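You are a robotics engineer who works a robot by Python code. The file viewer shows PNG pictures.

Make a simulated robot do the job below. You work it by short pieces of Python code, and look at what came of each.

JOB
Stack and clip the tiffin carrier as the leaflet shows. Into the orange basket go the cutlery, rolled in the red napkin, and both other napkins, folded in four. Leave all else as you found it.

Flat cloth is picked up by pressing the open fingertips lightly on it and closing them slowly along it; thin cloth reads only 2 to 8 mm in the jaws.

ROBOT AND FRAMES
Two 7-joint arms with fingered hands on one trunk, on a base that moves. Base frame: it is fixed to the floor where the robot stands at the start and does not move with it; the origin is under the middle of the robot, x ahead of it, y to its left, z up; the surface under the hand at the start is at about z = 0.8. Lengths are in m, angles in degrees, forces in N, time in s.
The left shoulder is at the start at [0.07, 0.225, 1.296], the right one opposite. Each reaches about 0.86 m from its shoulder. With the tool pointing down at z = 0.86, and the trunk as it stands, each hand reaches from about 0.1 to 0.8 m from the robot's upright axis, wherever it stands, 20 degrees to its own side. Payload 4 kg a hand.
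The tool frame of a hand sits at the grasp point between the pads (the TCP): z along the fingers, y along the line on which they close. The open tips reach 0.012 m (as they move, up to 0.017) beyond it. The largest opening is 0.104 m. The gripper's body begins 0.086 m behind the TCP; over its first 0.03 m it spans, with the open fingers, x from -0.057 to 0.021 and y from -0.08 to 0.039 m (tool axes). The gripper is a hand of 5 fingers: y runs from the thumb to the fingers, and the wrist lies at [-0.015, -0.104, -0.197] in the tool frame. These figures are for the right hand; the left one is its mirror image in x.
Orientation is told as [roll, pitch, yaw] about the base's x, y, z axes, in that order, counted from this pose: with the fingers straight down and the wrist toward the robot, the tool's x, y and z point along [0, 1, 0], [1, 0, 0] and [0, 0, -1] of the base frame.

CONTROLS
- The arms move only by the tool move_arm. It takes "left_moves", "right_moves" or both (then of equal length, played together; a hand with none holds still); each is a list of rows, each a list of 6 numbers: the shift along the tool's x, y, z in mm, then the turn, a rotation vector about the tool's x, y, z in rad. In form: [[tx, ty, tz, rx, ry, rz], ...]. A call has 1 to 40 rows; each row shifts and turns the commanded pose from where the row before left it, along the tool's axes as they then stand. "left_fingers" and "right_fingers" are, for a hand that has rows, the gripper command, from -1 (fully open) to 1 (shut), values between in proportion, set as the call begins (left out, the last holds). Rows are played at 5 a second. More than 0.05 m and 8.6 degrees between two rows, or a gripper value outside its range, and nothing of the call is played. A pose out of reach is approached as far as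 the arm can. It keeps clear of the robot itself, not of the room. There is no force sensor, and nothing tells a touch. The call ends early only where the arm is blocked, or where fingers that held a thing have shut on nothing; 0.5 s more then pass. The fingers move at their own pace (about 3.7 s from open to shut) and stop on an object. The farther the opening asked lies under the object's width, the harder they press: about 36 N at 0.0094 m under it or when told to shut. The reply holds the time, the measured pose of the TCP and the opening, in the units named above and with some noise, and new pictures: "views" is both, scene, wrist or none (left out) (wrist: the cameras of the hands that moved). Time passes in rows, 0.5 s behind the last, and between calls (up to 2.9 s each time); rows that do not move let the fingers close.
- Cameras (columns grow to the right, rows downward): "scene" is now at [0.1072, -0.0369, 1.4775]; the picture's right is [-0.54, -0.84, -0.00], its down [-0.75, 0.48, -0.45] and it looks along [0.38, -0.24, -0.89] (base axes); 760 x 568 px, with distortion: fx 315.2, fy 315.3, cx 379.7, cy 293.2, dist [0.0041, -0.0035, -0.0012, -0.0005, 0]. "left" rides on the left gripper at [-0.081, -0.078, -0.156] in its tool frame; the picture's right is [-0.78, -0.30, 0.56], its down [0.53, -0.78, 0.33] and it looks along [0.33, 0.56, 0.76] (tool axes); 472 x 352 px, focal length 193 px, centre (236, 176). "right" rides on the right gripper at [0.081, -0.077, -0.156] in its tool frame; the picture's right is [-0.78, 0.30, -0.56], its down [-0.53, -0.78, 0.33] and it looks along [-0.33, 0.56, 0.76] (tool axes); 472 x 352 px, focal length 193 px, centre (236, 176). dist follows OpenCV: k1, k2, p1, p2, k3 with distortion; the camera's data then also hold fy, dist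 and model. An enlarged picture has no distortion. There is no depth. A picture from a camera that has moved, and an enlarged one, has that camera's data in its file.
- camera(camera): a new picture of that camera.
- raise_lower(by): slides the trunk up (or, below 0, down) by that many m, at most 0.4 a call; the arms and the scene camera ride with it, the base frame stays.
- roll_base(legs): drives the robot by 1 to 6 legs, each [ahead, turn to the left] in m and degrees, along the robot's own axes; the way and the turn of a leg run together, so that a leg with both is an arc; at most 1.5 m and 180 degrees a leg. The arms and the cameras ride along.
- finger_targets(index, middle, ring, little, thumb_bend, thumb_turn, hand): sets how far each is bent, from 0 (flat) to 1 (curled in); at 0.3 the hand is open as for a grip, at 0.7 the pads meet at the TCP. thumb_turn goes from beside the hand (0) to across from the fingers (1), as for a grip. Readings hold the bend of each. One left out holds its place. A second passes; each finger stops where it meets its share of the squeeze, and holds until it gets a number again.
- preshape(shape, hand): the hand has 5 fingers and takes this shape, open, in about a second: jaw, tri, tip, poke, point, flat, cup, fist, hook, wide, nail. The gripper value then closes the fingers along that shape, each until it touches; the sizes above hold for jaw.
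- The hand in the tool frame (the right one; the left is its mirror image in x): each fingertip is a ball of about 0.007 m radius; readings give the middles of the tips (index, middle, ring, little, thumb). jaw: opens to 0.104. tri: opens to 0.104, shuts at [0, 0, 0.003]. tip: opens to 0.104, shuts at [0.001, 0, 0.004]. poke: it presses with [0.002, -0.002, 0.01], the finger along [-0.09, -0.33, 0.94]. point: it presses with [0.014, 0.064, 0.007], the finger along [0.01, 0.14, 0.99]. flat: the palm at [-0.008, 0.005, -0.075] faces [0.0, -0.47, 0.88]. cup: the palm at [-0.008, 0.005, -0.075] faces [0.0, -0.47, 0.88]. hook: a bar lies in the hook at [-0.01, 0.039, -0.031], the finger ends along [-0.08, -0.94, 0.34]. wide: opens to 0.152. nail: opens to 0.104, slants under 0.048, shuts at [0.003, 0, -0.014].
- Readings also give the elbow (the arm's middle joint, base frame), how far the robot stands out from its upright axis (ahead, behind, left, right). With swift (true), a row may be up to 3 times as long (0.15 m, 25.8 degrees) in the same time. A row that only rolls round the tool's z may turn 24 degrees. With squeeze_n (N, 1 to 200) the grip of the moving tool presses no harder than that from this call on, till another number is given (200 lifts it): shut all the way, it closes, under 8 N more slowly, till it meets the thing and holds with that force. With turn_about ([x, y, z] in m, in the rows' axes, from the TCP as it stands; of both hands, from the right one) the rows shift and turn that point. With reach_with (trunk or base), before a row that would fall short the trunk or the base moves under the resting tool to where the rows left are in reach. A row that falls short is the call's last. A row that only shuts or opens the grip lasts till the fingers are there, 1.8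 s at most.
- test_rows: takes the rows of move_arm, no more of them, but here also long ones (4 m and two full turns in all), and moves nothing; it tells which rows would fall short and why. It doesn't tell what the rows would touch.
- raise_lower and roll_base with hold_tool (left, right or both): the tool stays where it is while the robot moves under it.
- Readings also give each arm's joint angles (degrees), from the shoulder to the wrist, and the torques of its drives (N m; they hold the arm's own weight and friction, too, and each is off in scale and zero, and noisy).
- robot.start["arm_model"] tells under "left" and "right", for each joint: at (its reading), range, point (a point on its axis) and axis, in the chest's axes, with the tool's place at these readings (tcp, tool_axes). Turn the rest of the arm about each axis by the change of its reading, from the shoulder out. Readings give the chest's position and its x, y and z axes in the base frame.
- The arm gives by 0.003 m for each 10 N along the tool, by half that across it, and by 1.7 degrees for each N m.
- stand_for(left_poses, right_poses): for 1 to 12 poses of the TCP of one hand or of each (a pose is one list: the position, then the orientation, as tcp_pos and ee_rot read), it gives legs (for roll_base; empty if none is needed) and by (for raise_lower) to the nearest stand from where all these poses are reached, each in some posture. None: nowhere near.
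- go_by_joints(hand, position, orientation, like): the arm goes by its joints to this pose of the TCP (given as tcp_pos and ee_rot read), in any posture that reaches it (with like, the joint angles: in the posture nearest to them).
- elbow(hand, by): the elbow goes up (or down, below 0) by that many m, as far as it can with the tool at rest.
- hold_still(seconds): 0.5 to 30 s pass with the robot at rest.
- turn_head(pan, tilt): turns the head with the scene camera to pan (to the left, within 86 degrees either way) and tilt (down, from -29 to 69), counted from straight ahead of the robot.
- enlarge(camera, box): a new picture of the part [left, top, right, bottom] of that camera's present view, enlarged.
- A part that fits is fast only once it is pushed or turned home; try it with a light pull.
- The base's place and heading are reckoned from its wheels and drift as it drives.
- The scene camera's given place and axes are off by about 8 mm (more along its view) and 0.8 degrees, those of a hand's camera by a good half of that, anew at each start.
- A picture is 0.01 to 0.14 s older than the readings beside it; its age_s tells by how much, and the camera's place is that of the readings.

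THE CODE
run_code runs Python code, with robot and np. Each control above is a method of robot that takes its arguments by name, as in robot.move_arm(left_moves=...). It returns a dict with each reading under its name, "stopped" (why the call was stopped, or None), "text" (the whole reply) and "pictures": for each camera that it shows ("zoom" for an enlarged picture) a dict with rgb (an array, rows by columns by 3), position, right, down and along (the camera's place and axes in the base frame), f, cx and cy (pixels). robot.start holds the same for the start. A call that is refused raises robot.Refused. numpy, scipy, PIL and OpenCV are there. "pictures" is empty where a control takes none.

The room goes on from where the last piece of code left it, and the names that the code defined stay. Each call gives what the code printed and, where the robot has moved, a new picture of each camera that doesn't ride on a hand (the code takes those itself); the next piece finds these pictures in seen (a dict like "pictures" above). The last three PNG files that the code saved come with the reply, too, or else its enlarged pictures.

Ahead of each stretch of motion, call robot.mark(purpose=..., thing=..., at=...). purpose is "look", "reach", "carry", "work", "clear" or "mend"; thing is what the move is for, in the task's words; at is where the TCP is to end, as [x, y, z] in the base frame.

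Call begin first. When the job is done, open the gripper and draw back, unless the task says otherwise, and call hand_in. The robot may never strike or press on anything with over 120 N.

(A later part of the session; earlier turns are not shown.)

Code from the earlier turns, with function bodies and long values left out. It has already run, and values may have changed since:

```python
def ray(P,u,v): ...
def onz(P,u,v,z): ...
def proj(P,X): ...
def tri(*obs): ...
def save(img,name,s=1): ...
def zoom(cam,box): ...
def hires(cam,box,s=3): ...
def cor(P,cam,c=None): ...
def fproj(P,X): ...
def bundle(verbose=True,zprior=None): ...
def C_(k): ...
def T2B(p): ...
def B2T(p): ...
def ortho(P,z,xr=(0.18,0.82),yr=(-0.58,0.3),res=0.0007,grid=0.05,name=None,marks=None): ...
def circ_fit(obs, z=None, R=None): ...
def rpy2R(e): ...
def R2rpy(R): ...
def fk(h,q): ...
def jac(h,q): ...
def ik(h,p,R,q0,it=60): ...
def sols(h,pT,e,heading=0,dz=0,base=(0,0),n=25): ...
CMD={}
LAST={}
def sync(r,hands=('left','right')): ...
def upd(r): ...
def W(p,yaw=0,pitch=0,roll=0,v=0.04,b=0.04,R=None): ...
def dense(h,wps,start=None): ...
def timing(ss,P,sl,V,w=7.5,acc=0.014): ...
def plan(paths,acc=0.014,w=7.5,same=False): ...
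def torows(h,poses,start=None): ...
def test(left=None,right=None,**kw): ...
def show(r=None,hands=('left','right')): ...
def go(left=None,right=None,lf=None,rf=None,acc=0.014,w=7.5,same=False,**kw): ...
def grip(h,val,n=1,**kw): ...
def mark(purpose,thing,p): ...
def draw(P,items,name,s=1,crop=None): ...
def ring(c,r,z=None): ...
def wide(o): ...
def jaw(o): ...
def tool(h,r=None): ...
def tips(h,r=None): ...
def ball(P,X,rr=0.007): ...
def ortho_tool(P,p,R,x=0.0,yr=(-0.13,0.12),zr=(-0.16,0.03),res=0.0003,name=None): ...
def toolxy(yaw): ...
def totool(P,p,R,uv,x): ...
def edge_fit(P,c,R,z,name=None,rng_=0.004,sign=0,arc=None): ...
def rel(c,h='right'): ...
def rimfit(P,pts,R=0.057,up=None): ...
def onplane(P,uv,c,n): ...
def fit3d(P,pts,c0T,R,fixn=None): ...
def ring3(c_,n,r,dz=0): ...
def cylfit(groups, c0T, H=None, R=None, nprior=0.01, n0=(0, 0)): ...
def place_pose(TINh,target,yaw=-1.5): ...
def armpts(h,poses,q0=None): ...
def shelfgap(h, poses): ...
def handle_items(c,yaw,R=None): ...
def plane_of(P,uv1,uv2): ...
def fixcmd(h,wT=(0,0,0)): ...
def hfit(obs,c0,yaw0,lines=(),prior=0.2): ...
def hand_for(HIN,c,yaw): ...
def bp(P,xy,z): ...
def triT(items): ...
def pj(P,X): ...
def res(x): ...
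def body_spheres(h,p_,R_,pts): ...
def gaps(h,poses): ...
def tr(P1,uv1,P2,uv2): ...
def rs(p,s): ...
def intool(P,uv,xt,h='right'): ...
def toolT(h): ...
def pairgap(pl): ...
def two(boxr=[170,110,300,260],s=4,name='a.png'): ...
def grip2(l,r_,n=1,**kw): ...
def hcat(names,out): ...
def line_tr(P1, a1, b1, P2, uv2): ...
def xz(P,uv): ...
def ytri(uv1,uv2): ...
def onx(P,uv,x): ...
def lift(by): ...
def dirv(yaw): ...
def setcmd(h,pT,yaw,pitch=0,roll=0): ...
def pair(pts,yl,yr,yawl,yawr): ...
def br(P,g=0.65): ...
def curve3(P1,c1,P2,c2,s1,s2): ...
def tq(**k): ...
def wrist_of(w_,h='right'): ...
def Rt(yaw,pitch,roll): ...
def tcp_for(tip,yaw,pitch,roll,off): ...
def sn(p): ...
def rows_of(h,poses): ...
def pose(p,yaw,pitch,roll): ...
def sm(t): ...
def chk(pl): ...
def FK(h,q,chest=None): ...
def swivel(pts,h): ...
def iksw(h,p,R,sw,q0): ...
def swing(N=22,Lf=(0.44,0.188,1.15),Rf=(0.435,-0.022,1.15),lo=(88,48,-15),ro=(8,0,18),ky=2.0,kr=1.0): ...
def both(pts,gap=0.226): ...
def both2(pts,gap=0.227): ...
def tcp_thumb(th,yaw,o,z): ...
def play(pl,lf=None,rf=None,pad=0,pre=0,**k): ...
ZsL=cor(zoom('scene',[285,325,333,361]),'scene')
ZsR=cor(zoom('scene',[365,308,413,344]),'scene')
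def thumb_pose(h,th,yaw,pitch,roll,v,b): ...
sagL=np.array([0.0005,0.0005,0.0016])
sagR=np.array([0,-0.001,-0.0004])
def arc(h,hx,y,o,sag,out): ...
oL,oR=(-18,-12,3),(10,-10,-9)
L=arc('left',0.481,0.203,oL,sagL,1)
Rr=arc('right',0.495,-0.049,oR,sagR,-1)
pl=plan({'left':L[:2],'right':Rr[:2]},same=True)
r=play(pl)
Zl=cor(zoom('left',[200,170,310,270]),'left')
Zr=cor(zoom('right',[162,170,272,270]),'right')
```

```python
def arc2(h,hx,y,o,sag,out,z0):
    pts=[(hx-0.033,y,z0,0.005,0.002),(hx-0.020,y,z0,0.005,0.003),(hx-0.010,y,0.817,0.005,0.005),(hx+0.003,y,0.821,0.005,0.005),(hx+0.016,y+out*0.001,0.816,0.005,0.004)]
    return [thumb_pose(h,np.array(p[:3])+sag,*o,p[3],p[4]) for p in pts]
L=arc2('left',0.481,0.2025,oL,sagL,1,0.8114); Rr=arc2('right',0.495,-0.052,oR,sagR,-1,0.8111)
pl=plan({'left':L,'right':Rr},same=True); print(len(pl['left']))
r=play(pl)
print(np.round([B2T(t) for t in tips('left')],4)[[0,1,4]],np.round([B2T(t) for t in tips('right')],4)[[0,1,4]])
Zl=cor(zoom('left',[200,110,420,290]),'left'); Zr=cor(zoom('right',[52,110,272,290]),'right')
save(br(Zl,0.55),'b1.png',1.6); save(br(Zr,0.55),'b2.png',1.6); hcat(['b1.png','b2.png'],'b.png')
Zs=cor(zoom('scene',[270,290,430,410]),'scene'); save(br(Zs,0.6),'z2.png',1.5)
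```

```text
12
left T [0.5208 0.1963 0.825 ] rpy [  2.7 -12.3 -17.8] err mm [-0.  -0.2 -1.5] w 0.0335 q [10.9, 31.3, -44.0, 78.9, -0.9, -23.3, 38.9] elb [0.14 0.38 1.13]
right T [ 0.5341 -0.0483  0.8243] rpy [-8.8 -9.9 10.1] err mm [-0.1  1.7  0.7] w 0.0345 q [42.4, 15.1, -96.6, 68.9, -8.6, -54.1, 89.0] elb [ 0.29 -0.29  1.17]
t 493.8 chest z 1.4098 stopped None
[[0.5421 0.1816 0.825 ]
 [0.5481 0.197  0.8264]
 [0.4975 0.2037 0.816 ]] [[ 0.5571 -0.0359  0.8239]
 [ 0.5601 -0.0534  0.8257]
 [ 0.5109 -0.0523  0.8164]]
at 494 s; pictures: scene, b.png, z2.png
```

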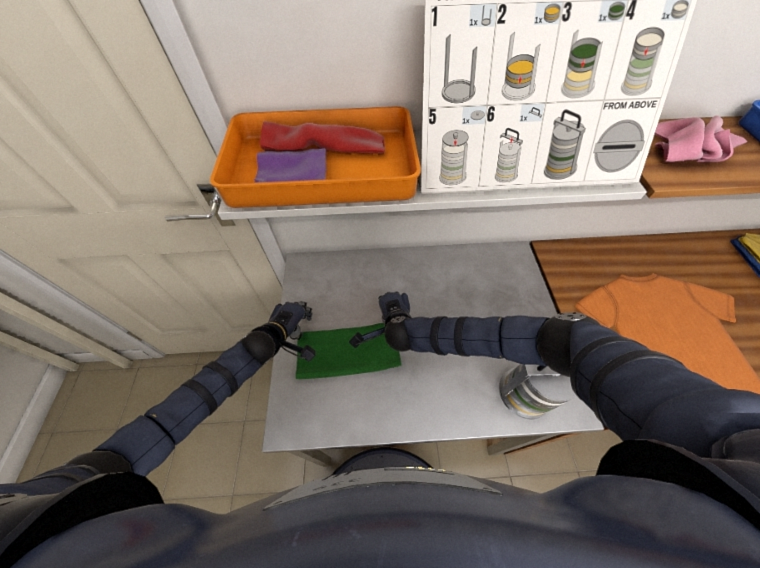

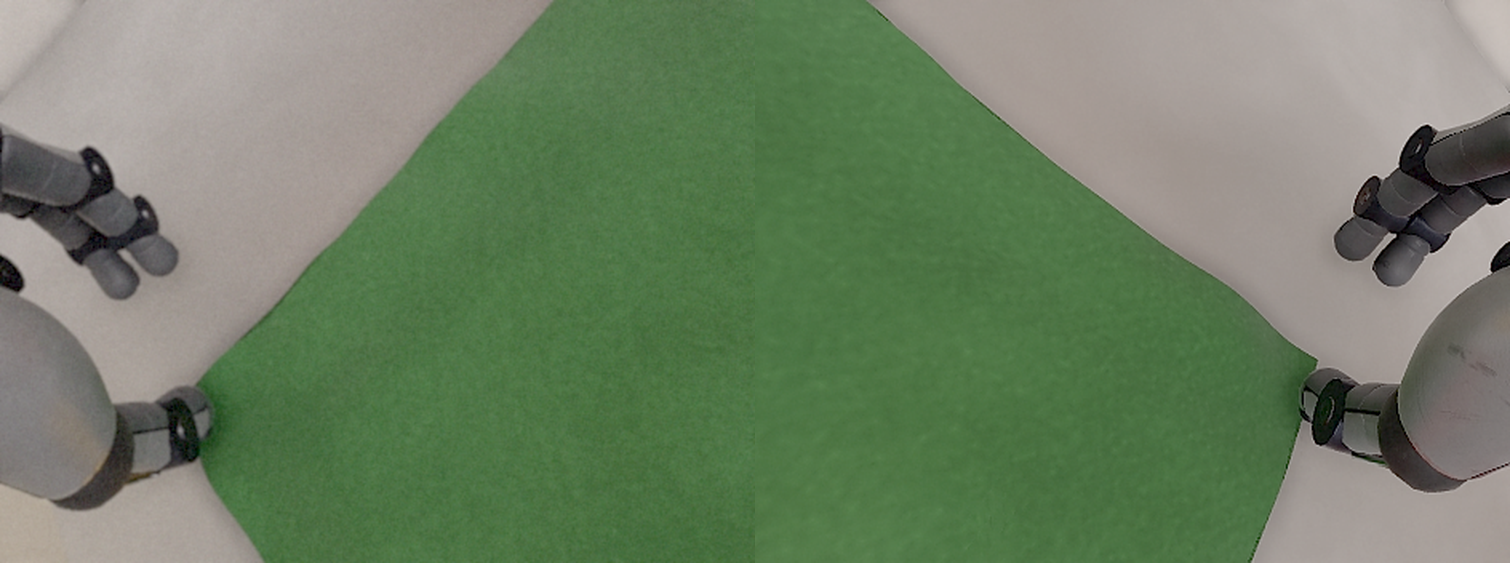

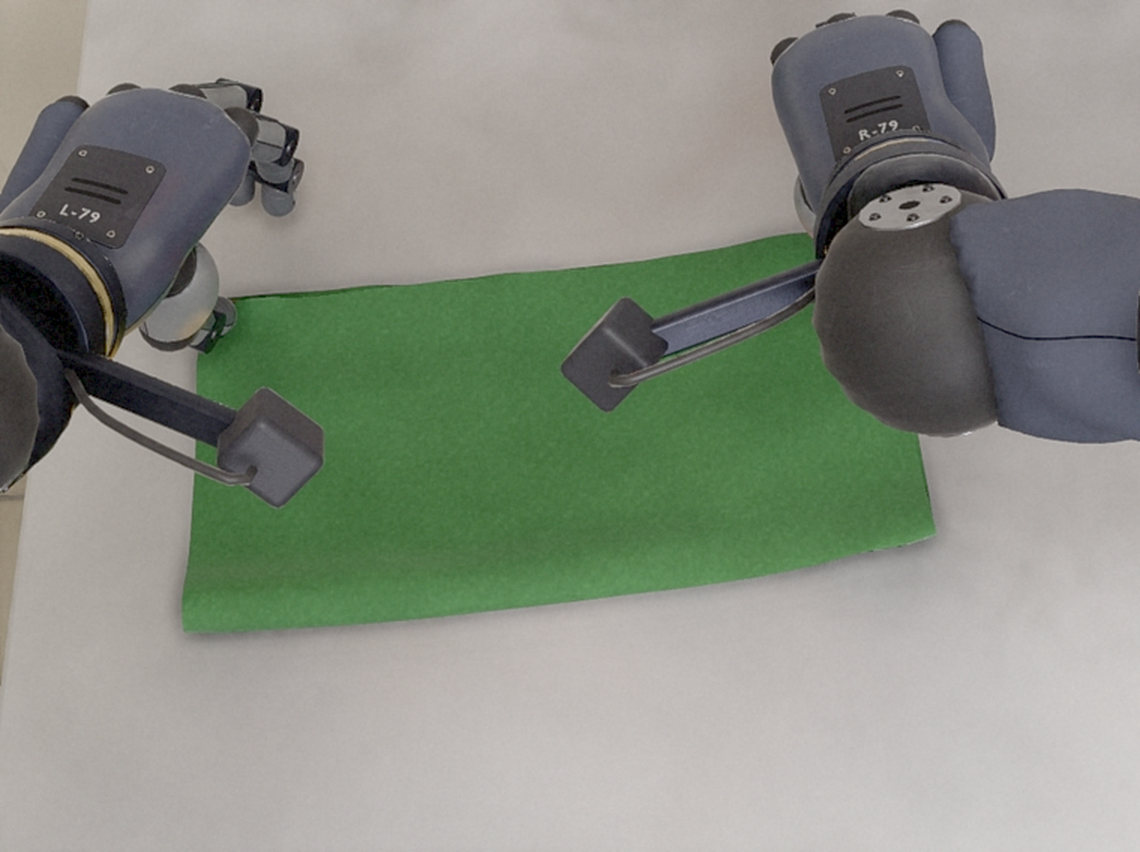

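```python
L=[thumb_pose('left',np.array([0.4985,0.2035,0.8108])+sagL,*oL,0.004,0.002)]; Rr=[thumb_pose('right',np.array([0.512,-0.0523,0.8108])+sagR,*oR,0.004,0.002)]
r=play(plan({'left':L,'right':Rr},same=True))
Lc=B2T(CMD['left'][0]); Rc=B2T(CMD['right'][0])
yc=-87; pc=np.array([0.4465,0.077,0.85])
L=[W(Lc+np.array([-0.002,0,0.035]),-22,-9,2,v=0.015,b=0.02),W((0.475,0.14,0.875),-55,-3,0,v=0.03,b=0.04),W(pc,yc,0,0,v=0.025)]
Rr=[W(Rc+np.array([-0.002,0,0.04]),10,-6,-7,v=0.015,b=0.025),W((0.51,-0.11,0.93),16,0,-3,v=0.035,b=0.05),W((0.48,-0.20,0.99),22,0,0,v=0.035)]
pl=plan({'left':L,'right':Rr}); print(len(pl['left']),len(pl['right'])); chk(pl)
```

```text
left T [0.5223 0.1965 0.8201] rpy [  2.7 -12.3 -17.8] err mm [-0.   0.  -1.2] w 0.0335 q [11.1, 30.7, -44.0, 77.5, -1.2, -22.4, 38.8] elb [0.14 0.38 1.13]
right T [ 0.5361 -0.0488  0.8189] rpy [-8.9 -9.9 10.2] err mm [0.9 0.6 0.5] w 0.0345 q [42.1, 14.5, -96.5, 67.2, -9.0, -53.1, 89.3] elb [ 0.28 -0.29  1.17]
t 494.5 chest z 1.4098 stopped None
13 13
left max step 16.8 7.3 {'carrier': (0.348, 'knuckle'), 'shelf': (0.126, 'forearm'), 'wall': (0.238, 'knuckle'), 'table': (0.059, 'thumb')}
right max step 29.0 2.9 {'carrier': (0.07, 'forearm'), 'shelf': (0.086, 'hand'), 'wall': (0.23, 'knuckle'), 'table': (0.054, 'thumb')}
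(np.float64(0.066), 'cam', 'cam', 0)
['every row is in reach']
at 495 s; pictures: scene
```

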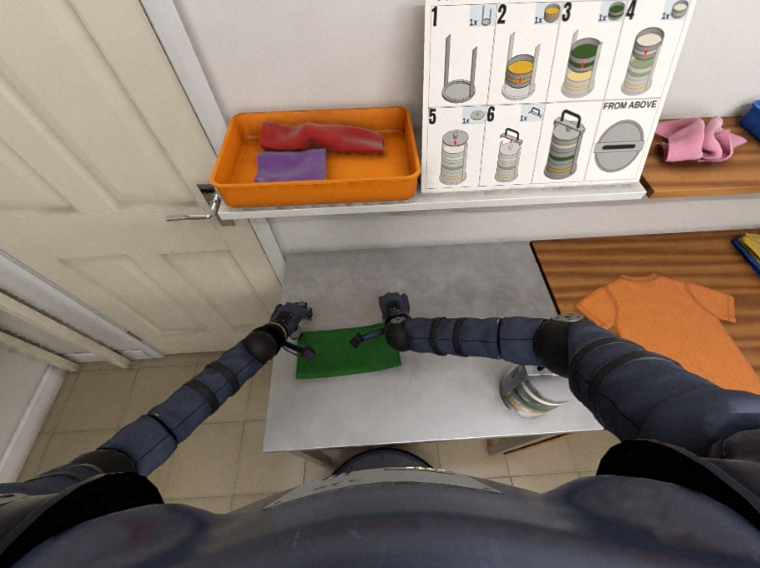

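```python
mark('reach','green napkin',(0.4465,0.077,0.812))
r=play(pl,lf=jaw(0.06))
print(np.round([B2T(t) for t in tips('left')],4)[[0,1,4]])
Zs=cor(zoom('scene',[270,290,430,410]),'scene'); save(br(Zs,0.6),'z2.png',1.5)
ortho(dict(Zs,rgb=br(Zs,0.6)),0.803,xr=(0.34,0.58),yr=(-0.10,0.26),res=0.00035,grid=0.02,name='o1.png')
rr=robot.camera(camera='left'); Pl=cor(rr['pictures']['left'],'left'); ortho(dict(Pl,rgb=br(Pl,0.6)),0.803,xr=(0.34,0.58),yr=(-0.10,0.26),res=0.00035,grid=0.02,name='o2.png')
```

```text
left T [0.4466 0.0767 0.8485] rpy [  0.   -0.2 -87. ] err mm [ 0.1 -0.3 -1.5] w 0.0587 q [53.1, 31.3, -101.1, 75.0, 104.0, -28.0, -63.5] elb [0.3  0.38 1.23]
right T [ 0.4805 -0.1984  0.9905] rpy [-0.2 -0.2 21.9] err mm [0.5 1.6 0.5] w 0.0345 q [61.4, 57.0, -97.8, 112.3, 27.0, -43.2, 60.4] elb [ 0.24 -0.49  1.31]
t 497.6 chest z 1.4104 stopped None
[[0.4411 0.0412 0.8438]
 [0.4564 0.0399 0.8444]
 [0.4443 0.114  0.8454]]
at 498 s; pictures: scene, z2.png, o1.png, o2.png
```

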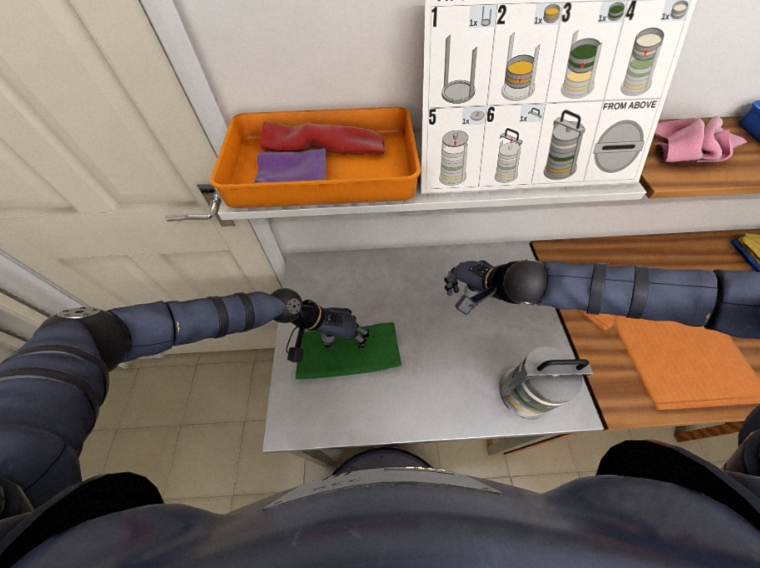

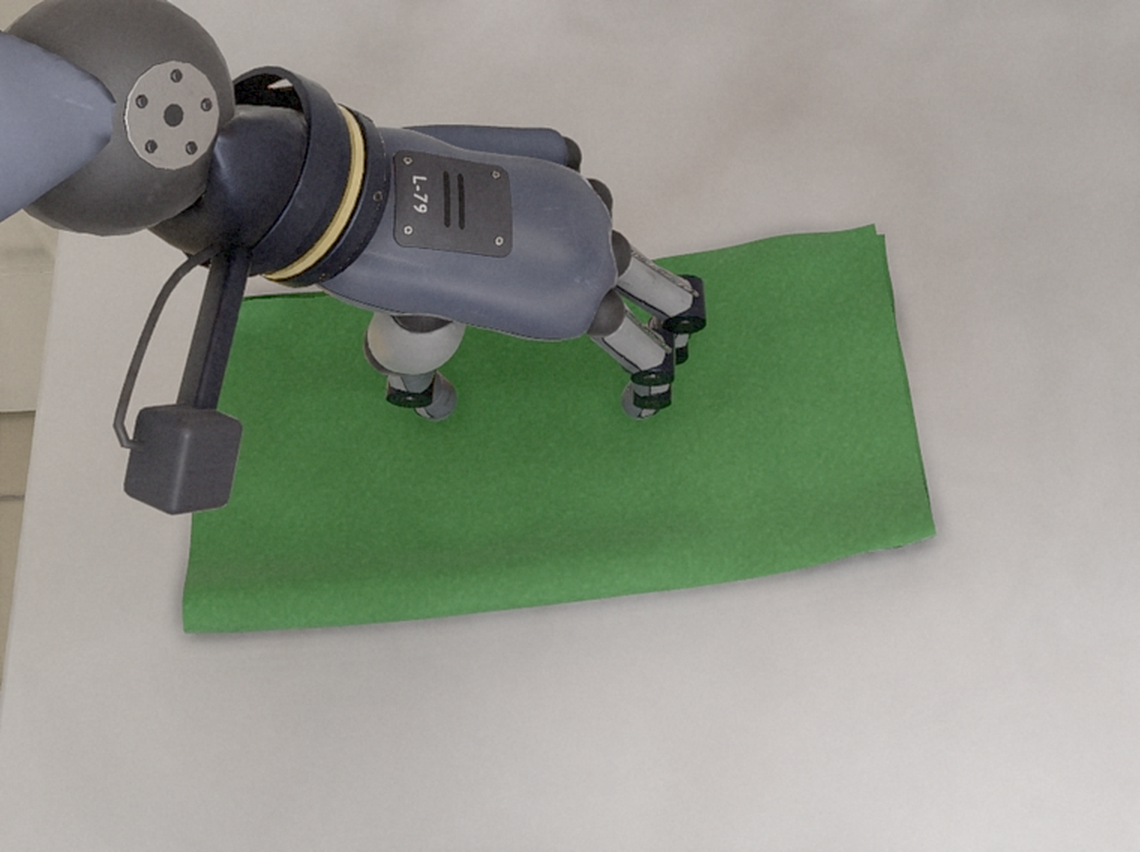

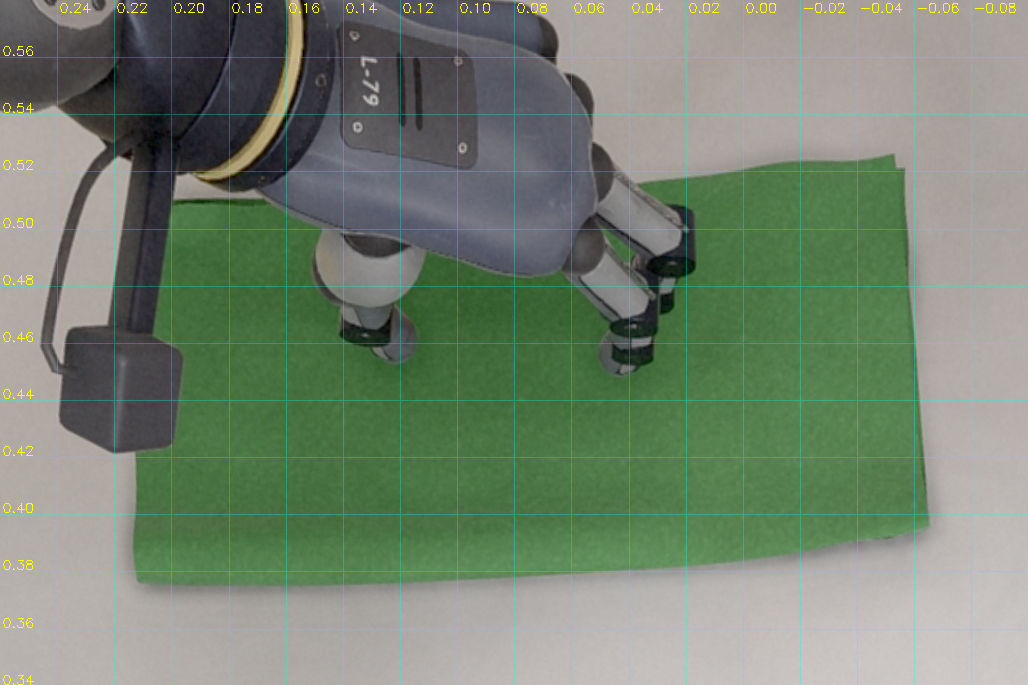

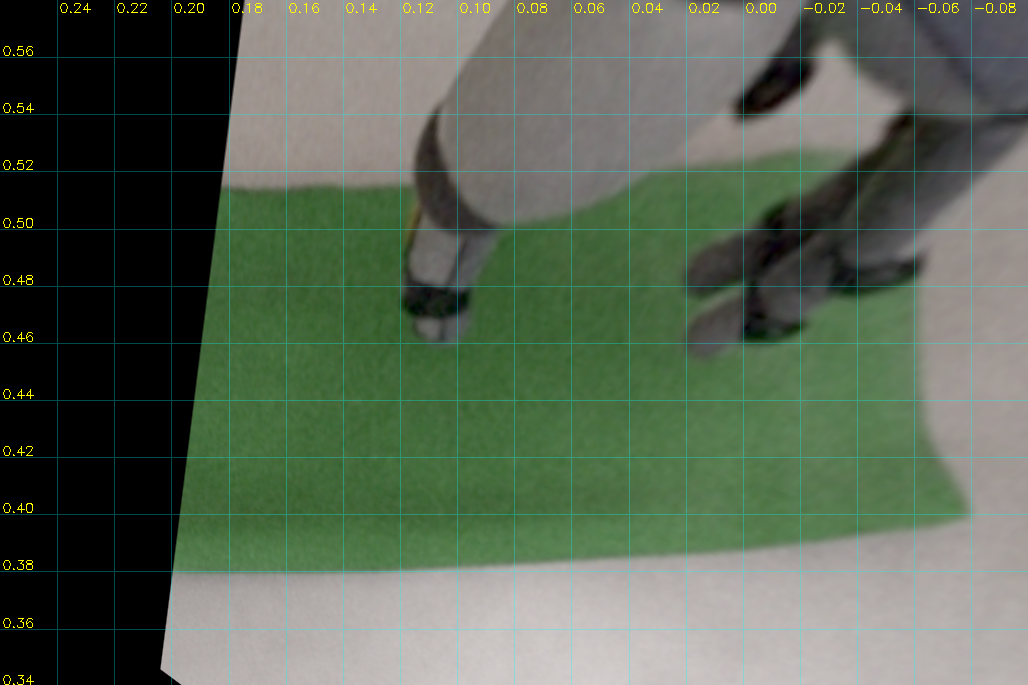

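```python
pc2=np.array([0.4485,0.076,0.8138])
r=go(left=[W(pc2,yc,-0.3,0,v=0.009)])
print(np.round([B2T(t) for t in tips('left')],4)[[0,1,4]])
mark('work','green napkin',pc2)
r=play({'left':[CMD['left']]*7},lf=jaw(0.022),squeeze_n=7)
print(np.round([B2T(t) for t in tips('left')],4)[[0,1,4]])
Zs=cor(zoom('scene',[280,305,420,410]),'scene'); save(br(Zs,0.6),'z2.png',1.5)
Zr=cor(zoom('right',[0,80,240,260]),'right'); save(br(Zr,0.6),'z.png',2)
```

```text
left T [0.4483 0.0756 0.8128] rpy [  0.   -0.2 -87. ] err mm [-0.2 -0.4 -1. ] w 0.0587 q [47.5, 27.5, -96.7, 66.1, 107.3, -29.3, -72.3] elb [0.29 0.36 1.2 ]
t 499.0 chest z 1.4104 stopped None
[[0.4416 0.0387 0.8072]
 [0.4582 0.0388 0.8087]
 [0.4461 0.1129 0.8097]]
left T [0.4483 0.0756 0.8127] rpy [  0.   -0.2 -86.9] err mm [-0.2 -0.4 -1.1] w 0.0175 q [47.6, 27.5, -96.8, 66.1, 107.3, -29.3, -72.2] elb [0.29 0.36 1.2 ]
t 501.5 chest z 1.4104 stopped None
[[0.4397 0.062  0.8091]
 [0.4586 0.0628 0.81  ]
 [0.4478 0.0898 0.8101]]
at 501 s; pictures: scene, z2.png, z.png
```

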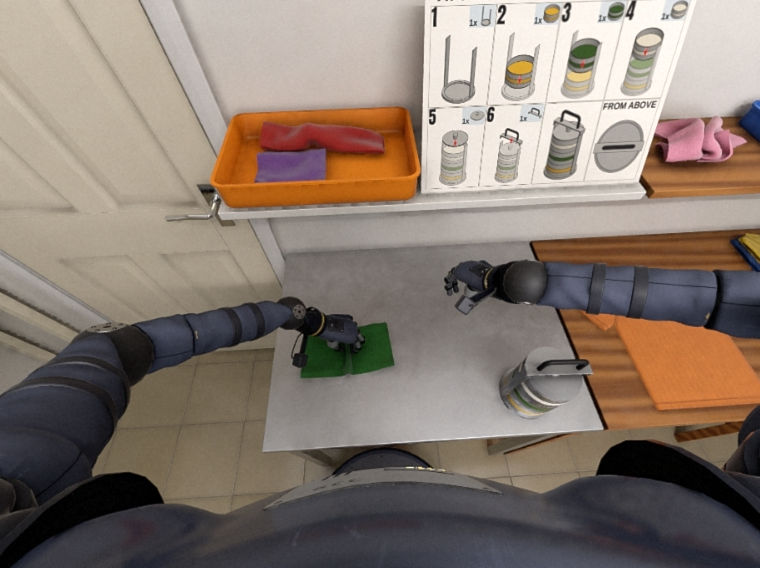

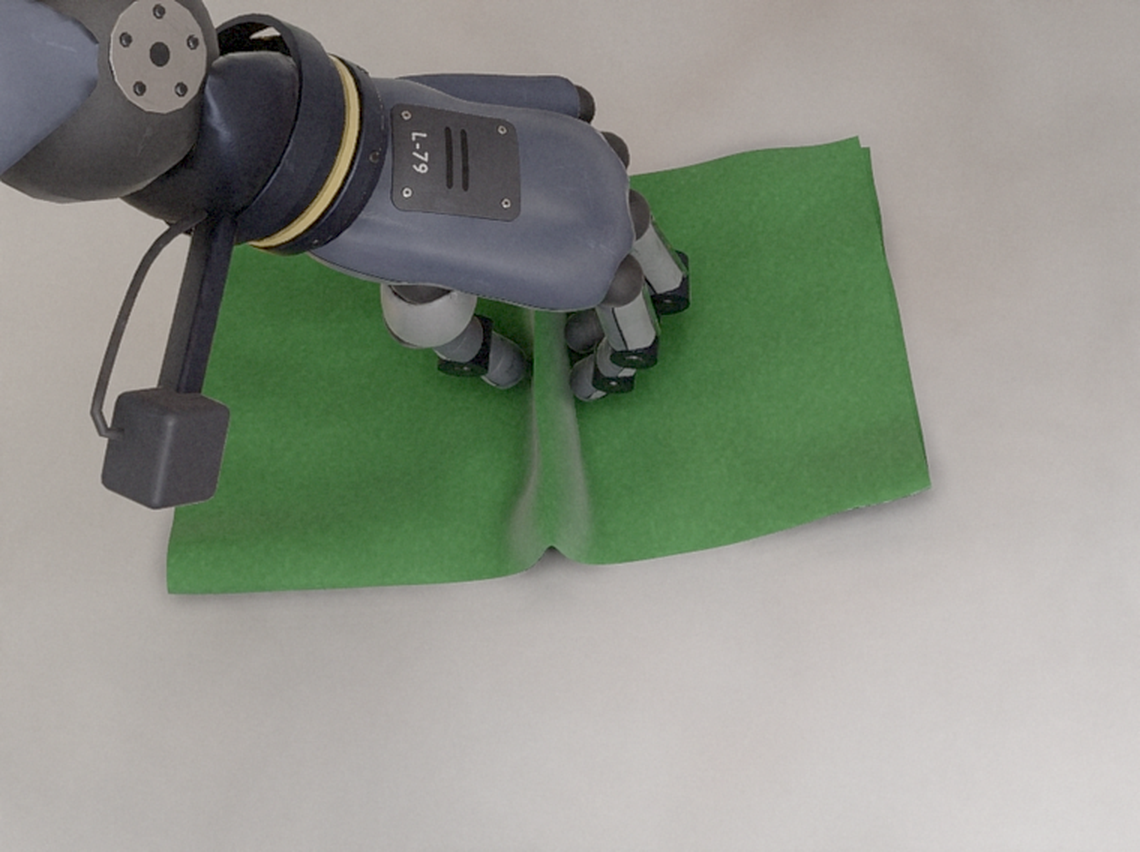

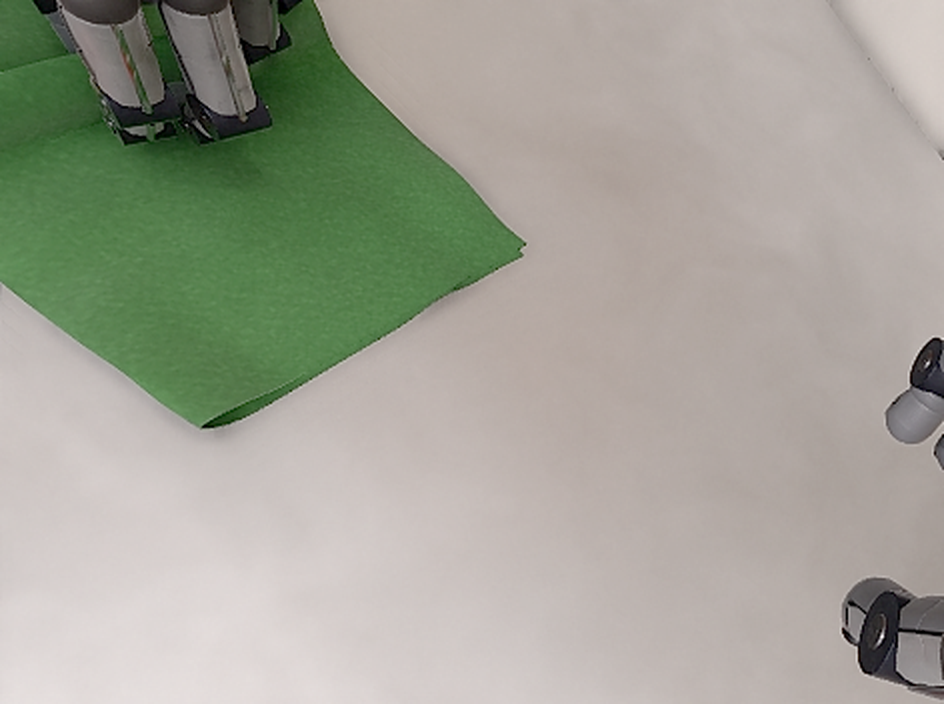

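```python
mark('reach','green napkin',(0.4485,0.076,0.8138))
r=play({'left':[CMD['left']]*2},lf=1,squeeze_n=8)
mark('carry','green napkin',(0.4485,0.076,0.885))
r=go(left=[W((0.4485,0.076,0.885),-87,-0.3,0,v=0.012)])
P=robot.camera(camera='scene')['pictures']['scene']
PL=robot.camera(camera='left')['pictures']['left']
PR=robot.camera(camera='right')['pictures']['right']
save(br(PL,0.7)['rgb'] if isinstance(br(PL,0.7),dict) else br(PL,0.7),'a.png',2)
save(br(PR,0.7)['rgb'] if isinstance(br(PR,0.7),dict) else br(PR,0.7),'b.png',2)
```

```text
left T [0.4482 0.0756 0.8128] rpy [  0.   -0.2 -86.9] err mm [-0.3 -0.4 -1. ] w 0.0095 q [47.6, 27.5, -96.8, 66.1, 107.2, -29.2, -72.2] elb [0.29 0.36 1.2 ]
t 502.6 chest z 1.4104 stopped None
left T [0.4486 0.076  0.8833] rpy [ -0.   -0.6 -86.9] err mm [ 0.1 -0.  -1.7] w 0.0083 q [57.6, 34.3, -102.8, 81.8, 101.3, -28.4, -56.9] elb [0.31 0.39 1.25]
t 504.5 chest z 1.4096 stopped None
at 504 s; pictures: scene, a.png, b.png
```

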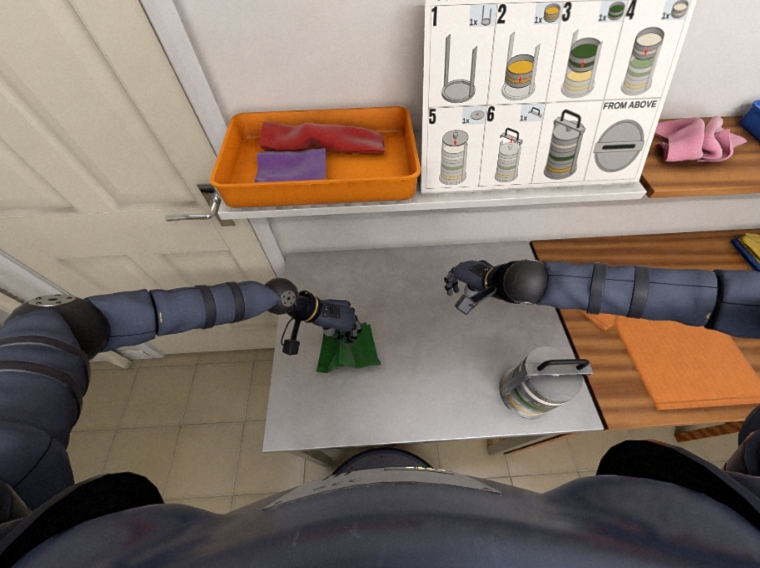

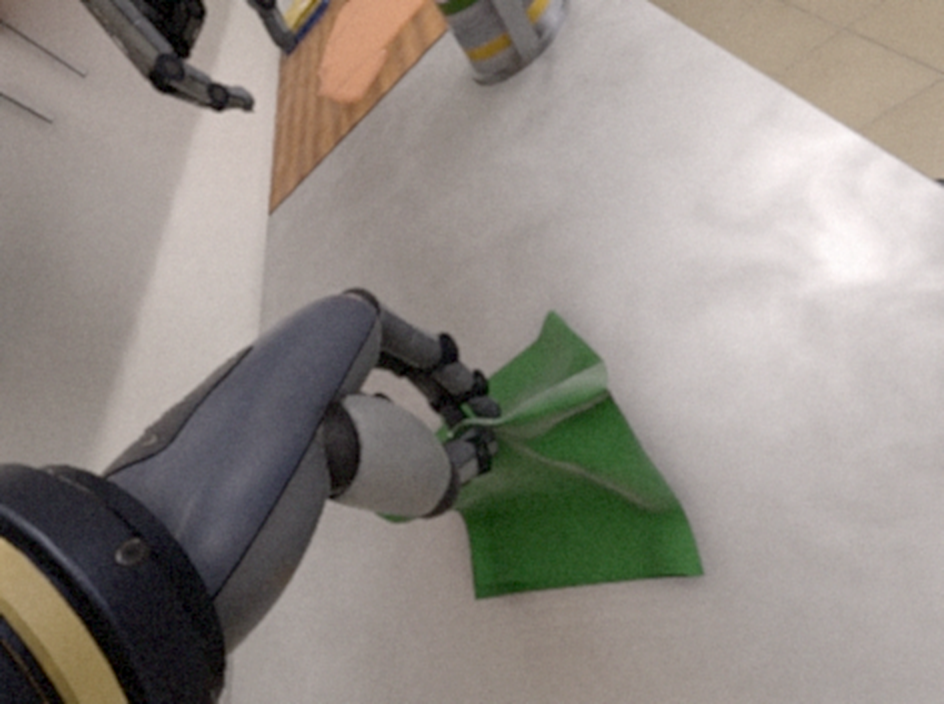

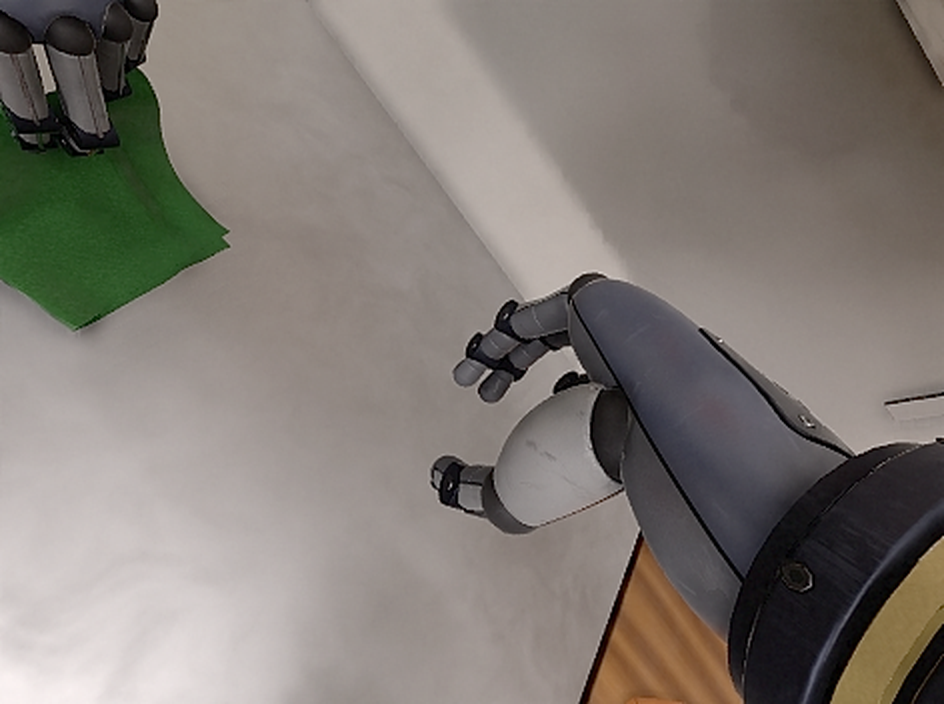

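```python
Z=zoom('scene',[290,290,410,400]); save(br(Z,0.7),'a.png',1)
Z2=zoom('left',[190,130,390,320]); save(br(Z2,0.7),'b.png',1)
Z3=zoom('right',[0,20,150,180]); save(br(Z3,0.7),'c.png',1)
print(LAST.keys())
print(CMD)
```

```text
dict_keys(['stopped', 'text', 'time', 'left_tcp_pos', 'left_ee_rot', 'left_width', 'left_shape', 'left_bend', 'left_fingertips', 'left_joint angles', 'left_joint torques', 'left_elbow', 'right_tcp_pos', 'right_ee_rot', 'right_width', 'right_shape', 'right_bend', 'right_fingertips', 'right_joint angles', 'right_joint torques', 'right_elbow', 'trunk travel left (down, up)', 'robot x, y, heading', 'stands out', 'chest position', 'chest axes', 'head pan, tilt', "left joints allow a turn about the tool's z of", "right joints allow a turn about the tool's z of", 'stopped in row 3 (right hand)', 'stopped in row 5 (right hand)', 'stopped in row 1 (right hand)', 'left hand out of reach, approached as far as the arm can'])
{'left': (array([ 0.4527, -0.045 ,  0.885 ]), array([[ 0.977 , -0.213 , -0.0011],
       [-0.213 , -0.977 , -0.0051],
       [-0.    ,  0.0052, -1.    ]])), 'right': (array([ 0.4102, -0.3196,  0.99  ]), array([[-0.1167,  0.9932, -0.    ],
       [ 0.9932,  0.1167, -0.    ],
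       [-0.    , -0.    , -1.    ]]))}
at 504 s; pictures: a.png, b.png, c.png
```

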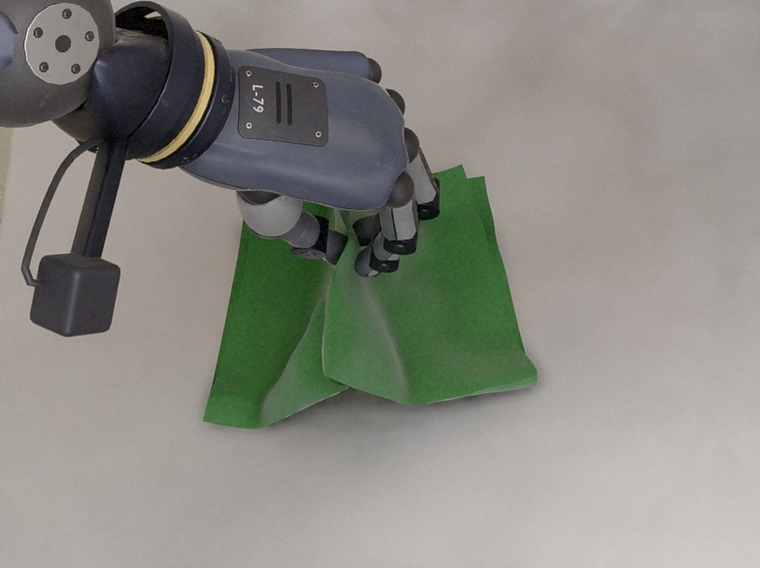

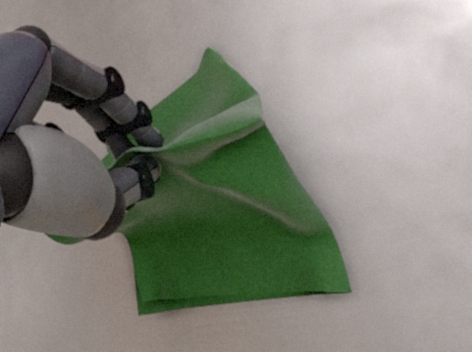

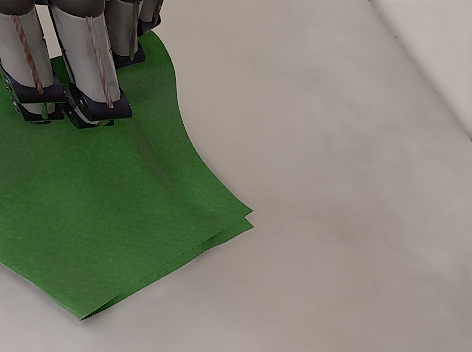

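```python
mark('carry','green napkin',(0.4485,0.076,0.92))
z0=LAST['chest position'][2]
r=robot.raise_lower(by=0.035,hold_tool='right'); upd(r); show(r,('left','right'))
dz=r['chest position'][2]-z0; print(dz)
p,R=CMD['left']; CMD['left']=(p+np.array([0,0,dz]),R)
path=[W((0.4485,0.076,0.96),-87,-0.3,0,v=0.016,b=0.02),
      W((0.45,0.06,1.20),-88,-10,0,v=0.035,b=0.06),
      W((0.462,0.02,1.425),-90,-22,0,v=0.035,b=0.06),
      W((0.66,-0.035,1.425),-90,-25,0,v=0.03,b=0.03),
      W((0.66,-0.04,1.385),-90,-25,0,v=0.015)]
pl=plan({'left':path}); print(len(pl['left'])); chk(pl)
```

```text
left T [0.4486 0.0757 0.9182] rpy [ -0.   -0.6 -86.9] err mm [ 0.1 -0.3 33.2] w 0.0083 q [58.4, 34.1, -104.0, 81.8, 102.4, -27.7, -57.2] elb [0.31 0.39 1.29]
right T [ 0.4799 -0.1985  0.9896] rpy [-0.2 -0.1 21.9] err mm [-0.1  1.5 -0.4] w 0.0345 q [57.6, 54.6, -98.4, 107.6, 22.2, -40.2, 63.0] elb [ 0.24 -0.48  1.33]
t 505.7 chest z 1.4443 stopped None
0.03469999999999995
27
left max step 34.0 2.2 {'carrier': (0.348, 'knuckle'), 'shelf': (0.055, 'knuckle'), 'wall': (0.09, 'knuckle'), 'table': (0.159, 'knuckle')}
['every row is in reach']
at 506 s; pictures: scene
```

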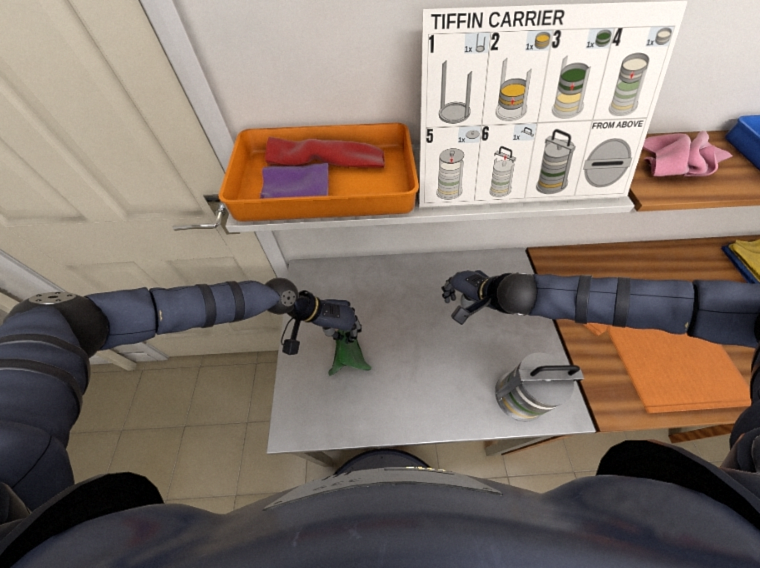

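```python
mark('carry','green napkin',(0.66,-0.04,1.385))
r=play(pl)
Z=zoom('scene',[260,60,460,240]); save(br(Z,0.7),'a.png',1)
PL=robot.camera(camera='left')['pictures']['left']
save(br(PL,0.7),'b.png',2)
```

```text
left T [ 0.6591 -0.0388  1.3845] rpy [ -0.1 -25.4 -89.7] err mm [-0.9  1.2 -0.5] w 0.0075 q [91.6, 12.0, -74.6, 41.8, 134.1, -70.5, -64.7] elb [0.4  0.27 1.46]
t 511.8 chest z 1.4448 stopped None
at 513 s; pictures: scene, a.png, b.png
```

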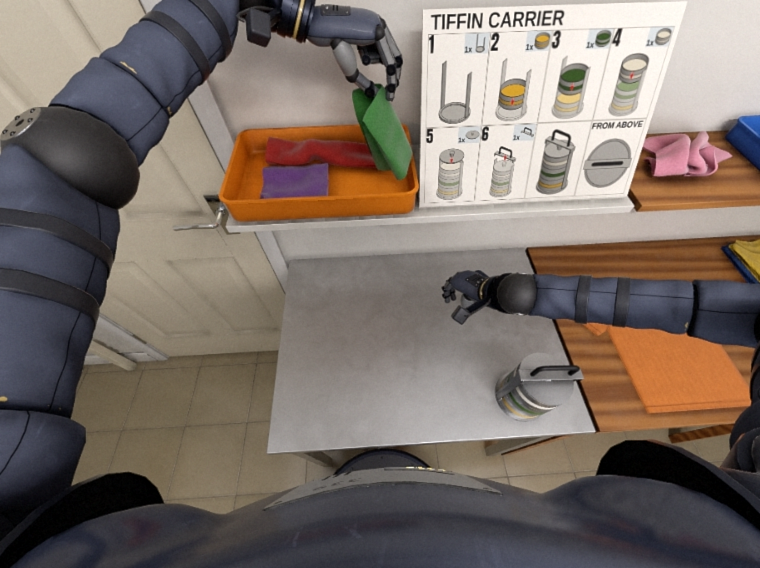

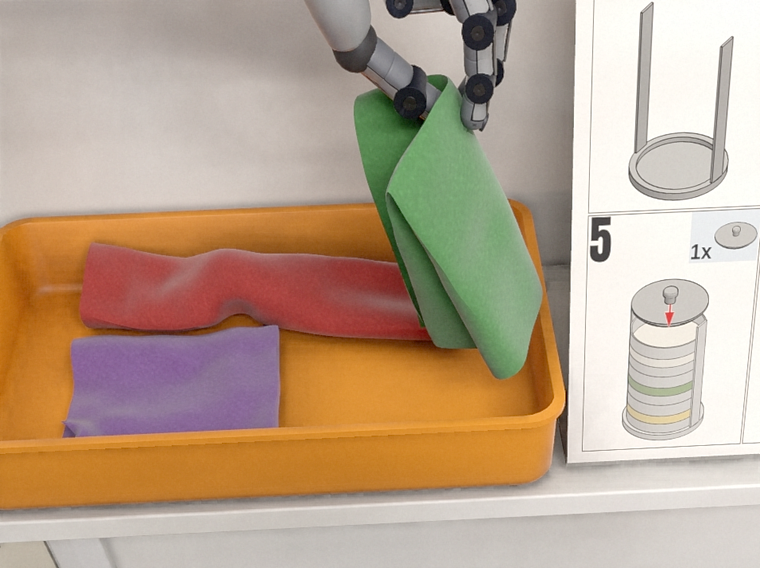

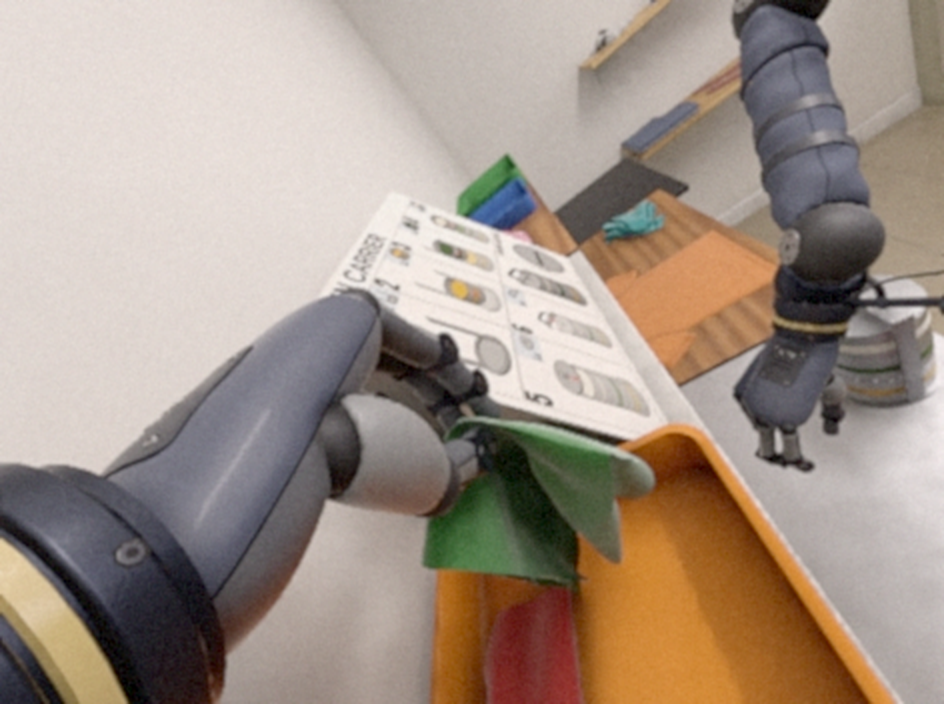

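```python
Z=cor(zoom('scene',[330,75,450,195]),'scene'); save(br(Z,0.7),'a.png',1)
ZL=cor(zoom('left',[190,180,370,320]),'left'); save(br(ZL,0.6),'b.png',2)
print(Z['rgb'].shape, ZL['rgb'].shape, B2T(Z['position']), B2T(ZL['position']))
print([B2T(t).round(3) for t in tips('left')])
```

```text
(568, 760, 3) (352, 472, 3) [ 0.1168 -0.0005  1.6447] [0.5795 0.0963 1.4947]
[array([ 0.651, -0.047,  1.384]), array([ 0.669, -0.046,  1.386]), array([ 0.683, -0.006,  1.442]), array([ 0.695, -0.004,  1.445]), array([ 0.658, -0.034,  1.381])]
at 513 s; pictures: a.png, b.png
```

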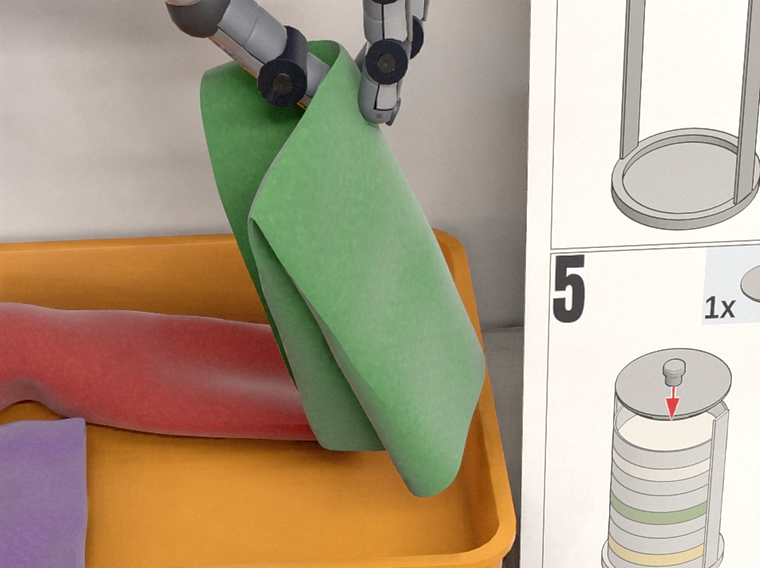

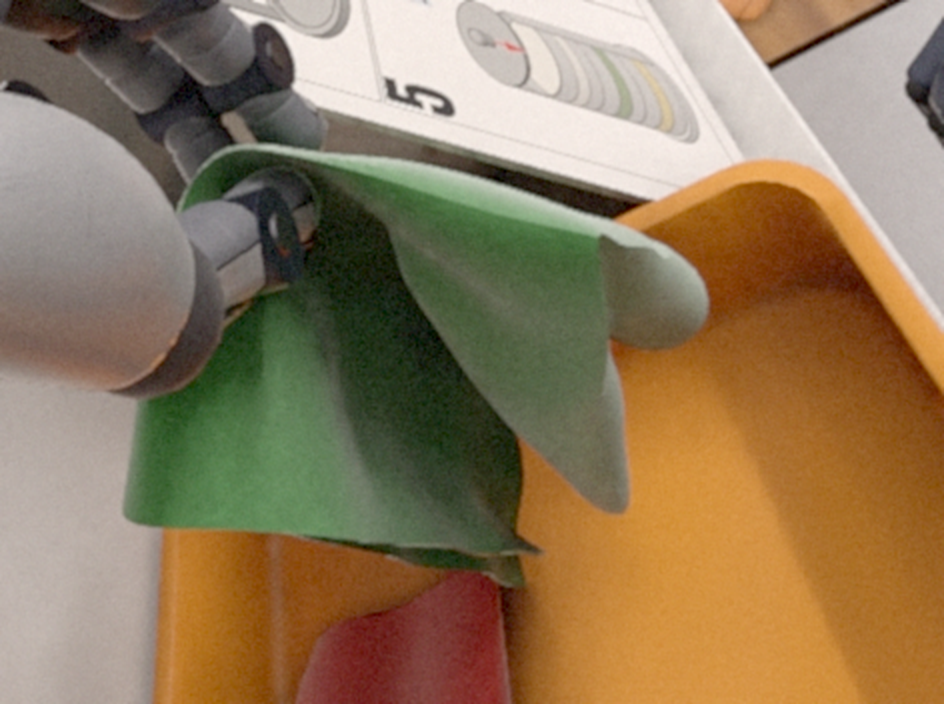

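```python
for n,a,b in [('near top',(250,218),(600,237)),('outer near bottom',(425,495),(690,320)),('inner near bottom',(325,448),(620,510)),('far top',(203,75),(128,515)),('inner far bottom',(295,388),(540,550)),('inner far bottom2',(295,388),(522,585))]:
    print(n,tr(Z,a,ZL,(b[0]/2,b[1]/2)))
# rightmost
for z in (1.26,1.28,1.30): print(z,B2T(onz(Z,484,365,z)).round(3))
# basket right floor edge
for uv in [(440,545),(468,520),(466,480)]: print('floor',B2T(onz(Z,*uv,1.204)).round(3))
for uv in [(760,290),(860,290),(640,350),(940,420)]: print('floorL',B2T(onz(ZL,uv[0]/2,uv[1]/2,1.204)).round(3))
for uv in [(495,575),(505,690)]: print('red',B2T(onz(ZL,uv[0]/2,uv[1]/2,1.21)).round(3))
```

```text
near top (array([ 0.6082, -0.001 ,  1.3713]), np.float64(2.7))
outer near bottom (array([ 0.6242, -0.0652,  1.246 ]), np.float64(2.2))
inner near bottom (array([ 0.6594, -0.027 ,  1.2446]), np.float64(3.2))
far top (array([0.6976, 0.0124, 1.3753]), np.float64(5.9))
inner far bottom (array([ 0.6751, -0.0159,  1.2626]), np.float64(3.6))
inner far bottom2 (array([ 0.6861, -0.0153,  1.2542]), np.float64(1.2))
1.26 [ 0.686 -0.094  1.26 ]
1.28 [ 0.657 -0.09   1.28 ]
1.3 [ 0.627 -0.085  1.3  ]
floor [ 0.643 -0.074  1.204]
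floor [ 0.658 -0.088  1.204]
floor [ 0.685 -0.09   1.204]
floorL [ 0.609 -0.094  1.204]
floorL [ 0.585 -0.081  1.204]
floorL [ 0.65  -0.092  1.204]
floorL [ 0.586 -0.042  1.204]
red [ 0.714 -0.042  1.21 ]
red [ 0.718 -0.013  1.21 ]
at 513 s; pictures: none, as the robot has not moved
```

```python
for roll in (0,6,12):
  for pe in (12,5,0):
    path=[W((0.657,0.10,1.372),-90,15,roll,v=0.025,b=0.02),W((0.657,0.095,1.335),-90,15,roll,v=0.012,b=0.02),W((0.657,0.045,1.30),-90,15,roll,v=0.012,b=0.02),
      W((0.657,0.0,1.26),-90,(15+pe)/2,roll,v=0.012,b=0.02),W((0.657,-0.025,1.228),-90,pe,roll,v=0.012)]
    print(roll,pe,tq(left=path))
print(robot.start['arm_model']['left'])
```

```text
0 12 every row is in reach
0 5 every row is in reach
0 0 every row is in reach
6 12 every row is in reach
6 5 every row is in reach
6 0 every row is in reach
12 12 every row is in reach
12 5 every row is in reach
12 0 every row is in reach
{'at': [23.4, -3.43, -64.66, 118.54, -15.13, -114.98, 57.37], 'range': [[-66.0, 170.0], [-23.0, 147.0], [-147.0, 147.0], [2.0, 144.0], [-164.0, 164.0], [-115.0, 115.0], [-172.0, 172.0]], 'point': [[0.0699, 0.1553, 0.0], [0.0699, 0.2253, 0.0], [0.1091, 0.2194, -0.0907], [0.2081, 0.1874, -0.2979], [0.2322, 0.102, -0.2493], [0.261, -0.059, -0.1163], [0.2941, -0.059, -0.1603]], 'axis': [[0.0, -1.0, 0.0002], [0.9177, 0.0001, 0.3972], [-0.3965, 0.0601, 0.9161], [-0.8396, -0.4274, -0.3353], [-0.1368, 0.7637, -0.6309], [-0.6733, -0.5388, -0.5063], [-0.6009, -0.0002, 0.7993]], 'slides': [False, False, False, False, False, False, False], 'tcp': [0.3652, -0.0739, -0.3137], 'tool_axes': [[0.0002, 1.0, 0.0004], [1.0, -0.0002, -0.0011], [-0.0011, 0.0004, -1.0]]}
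at 513 s; pictures: scene
```

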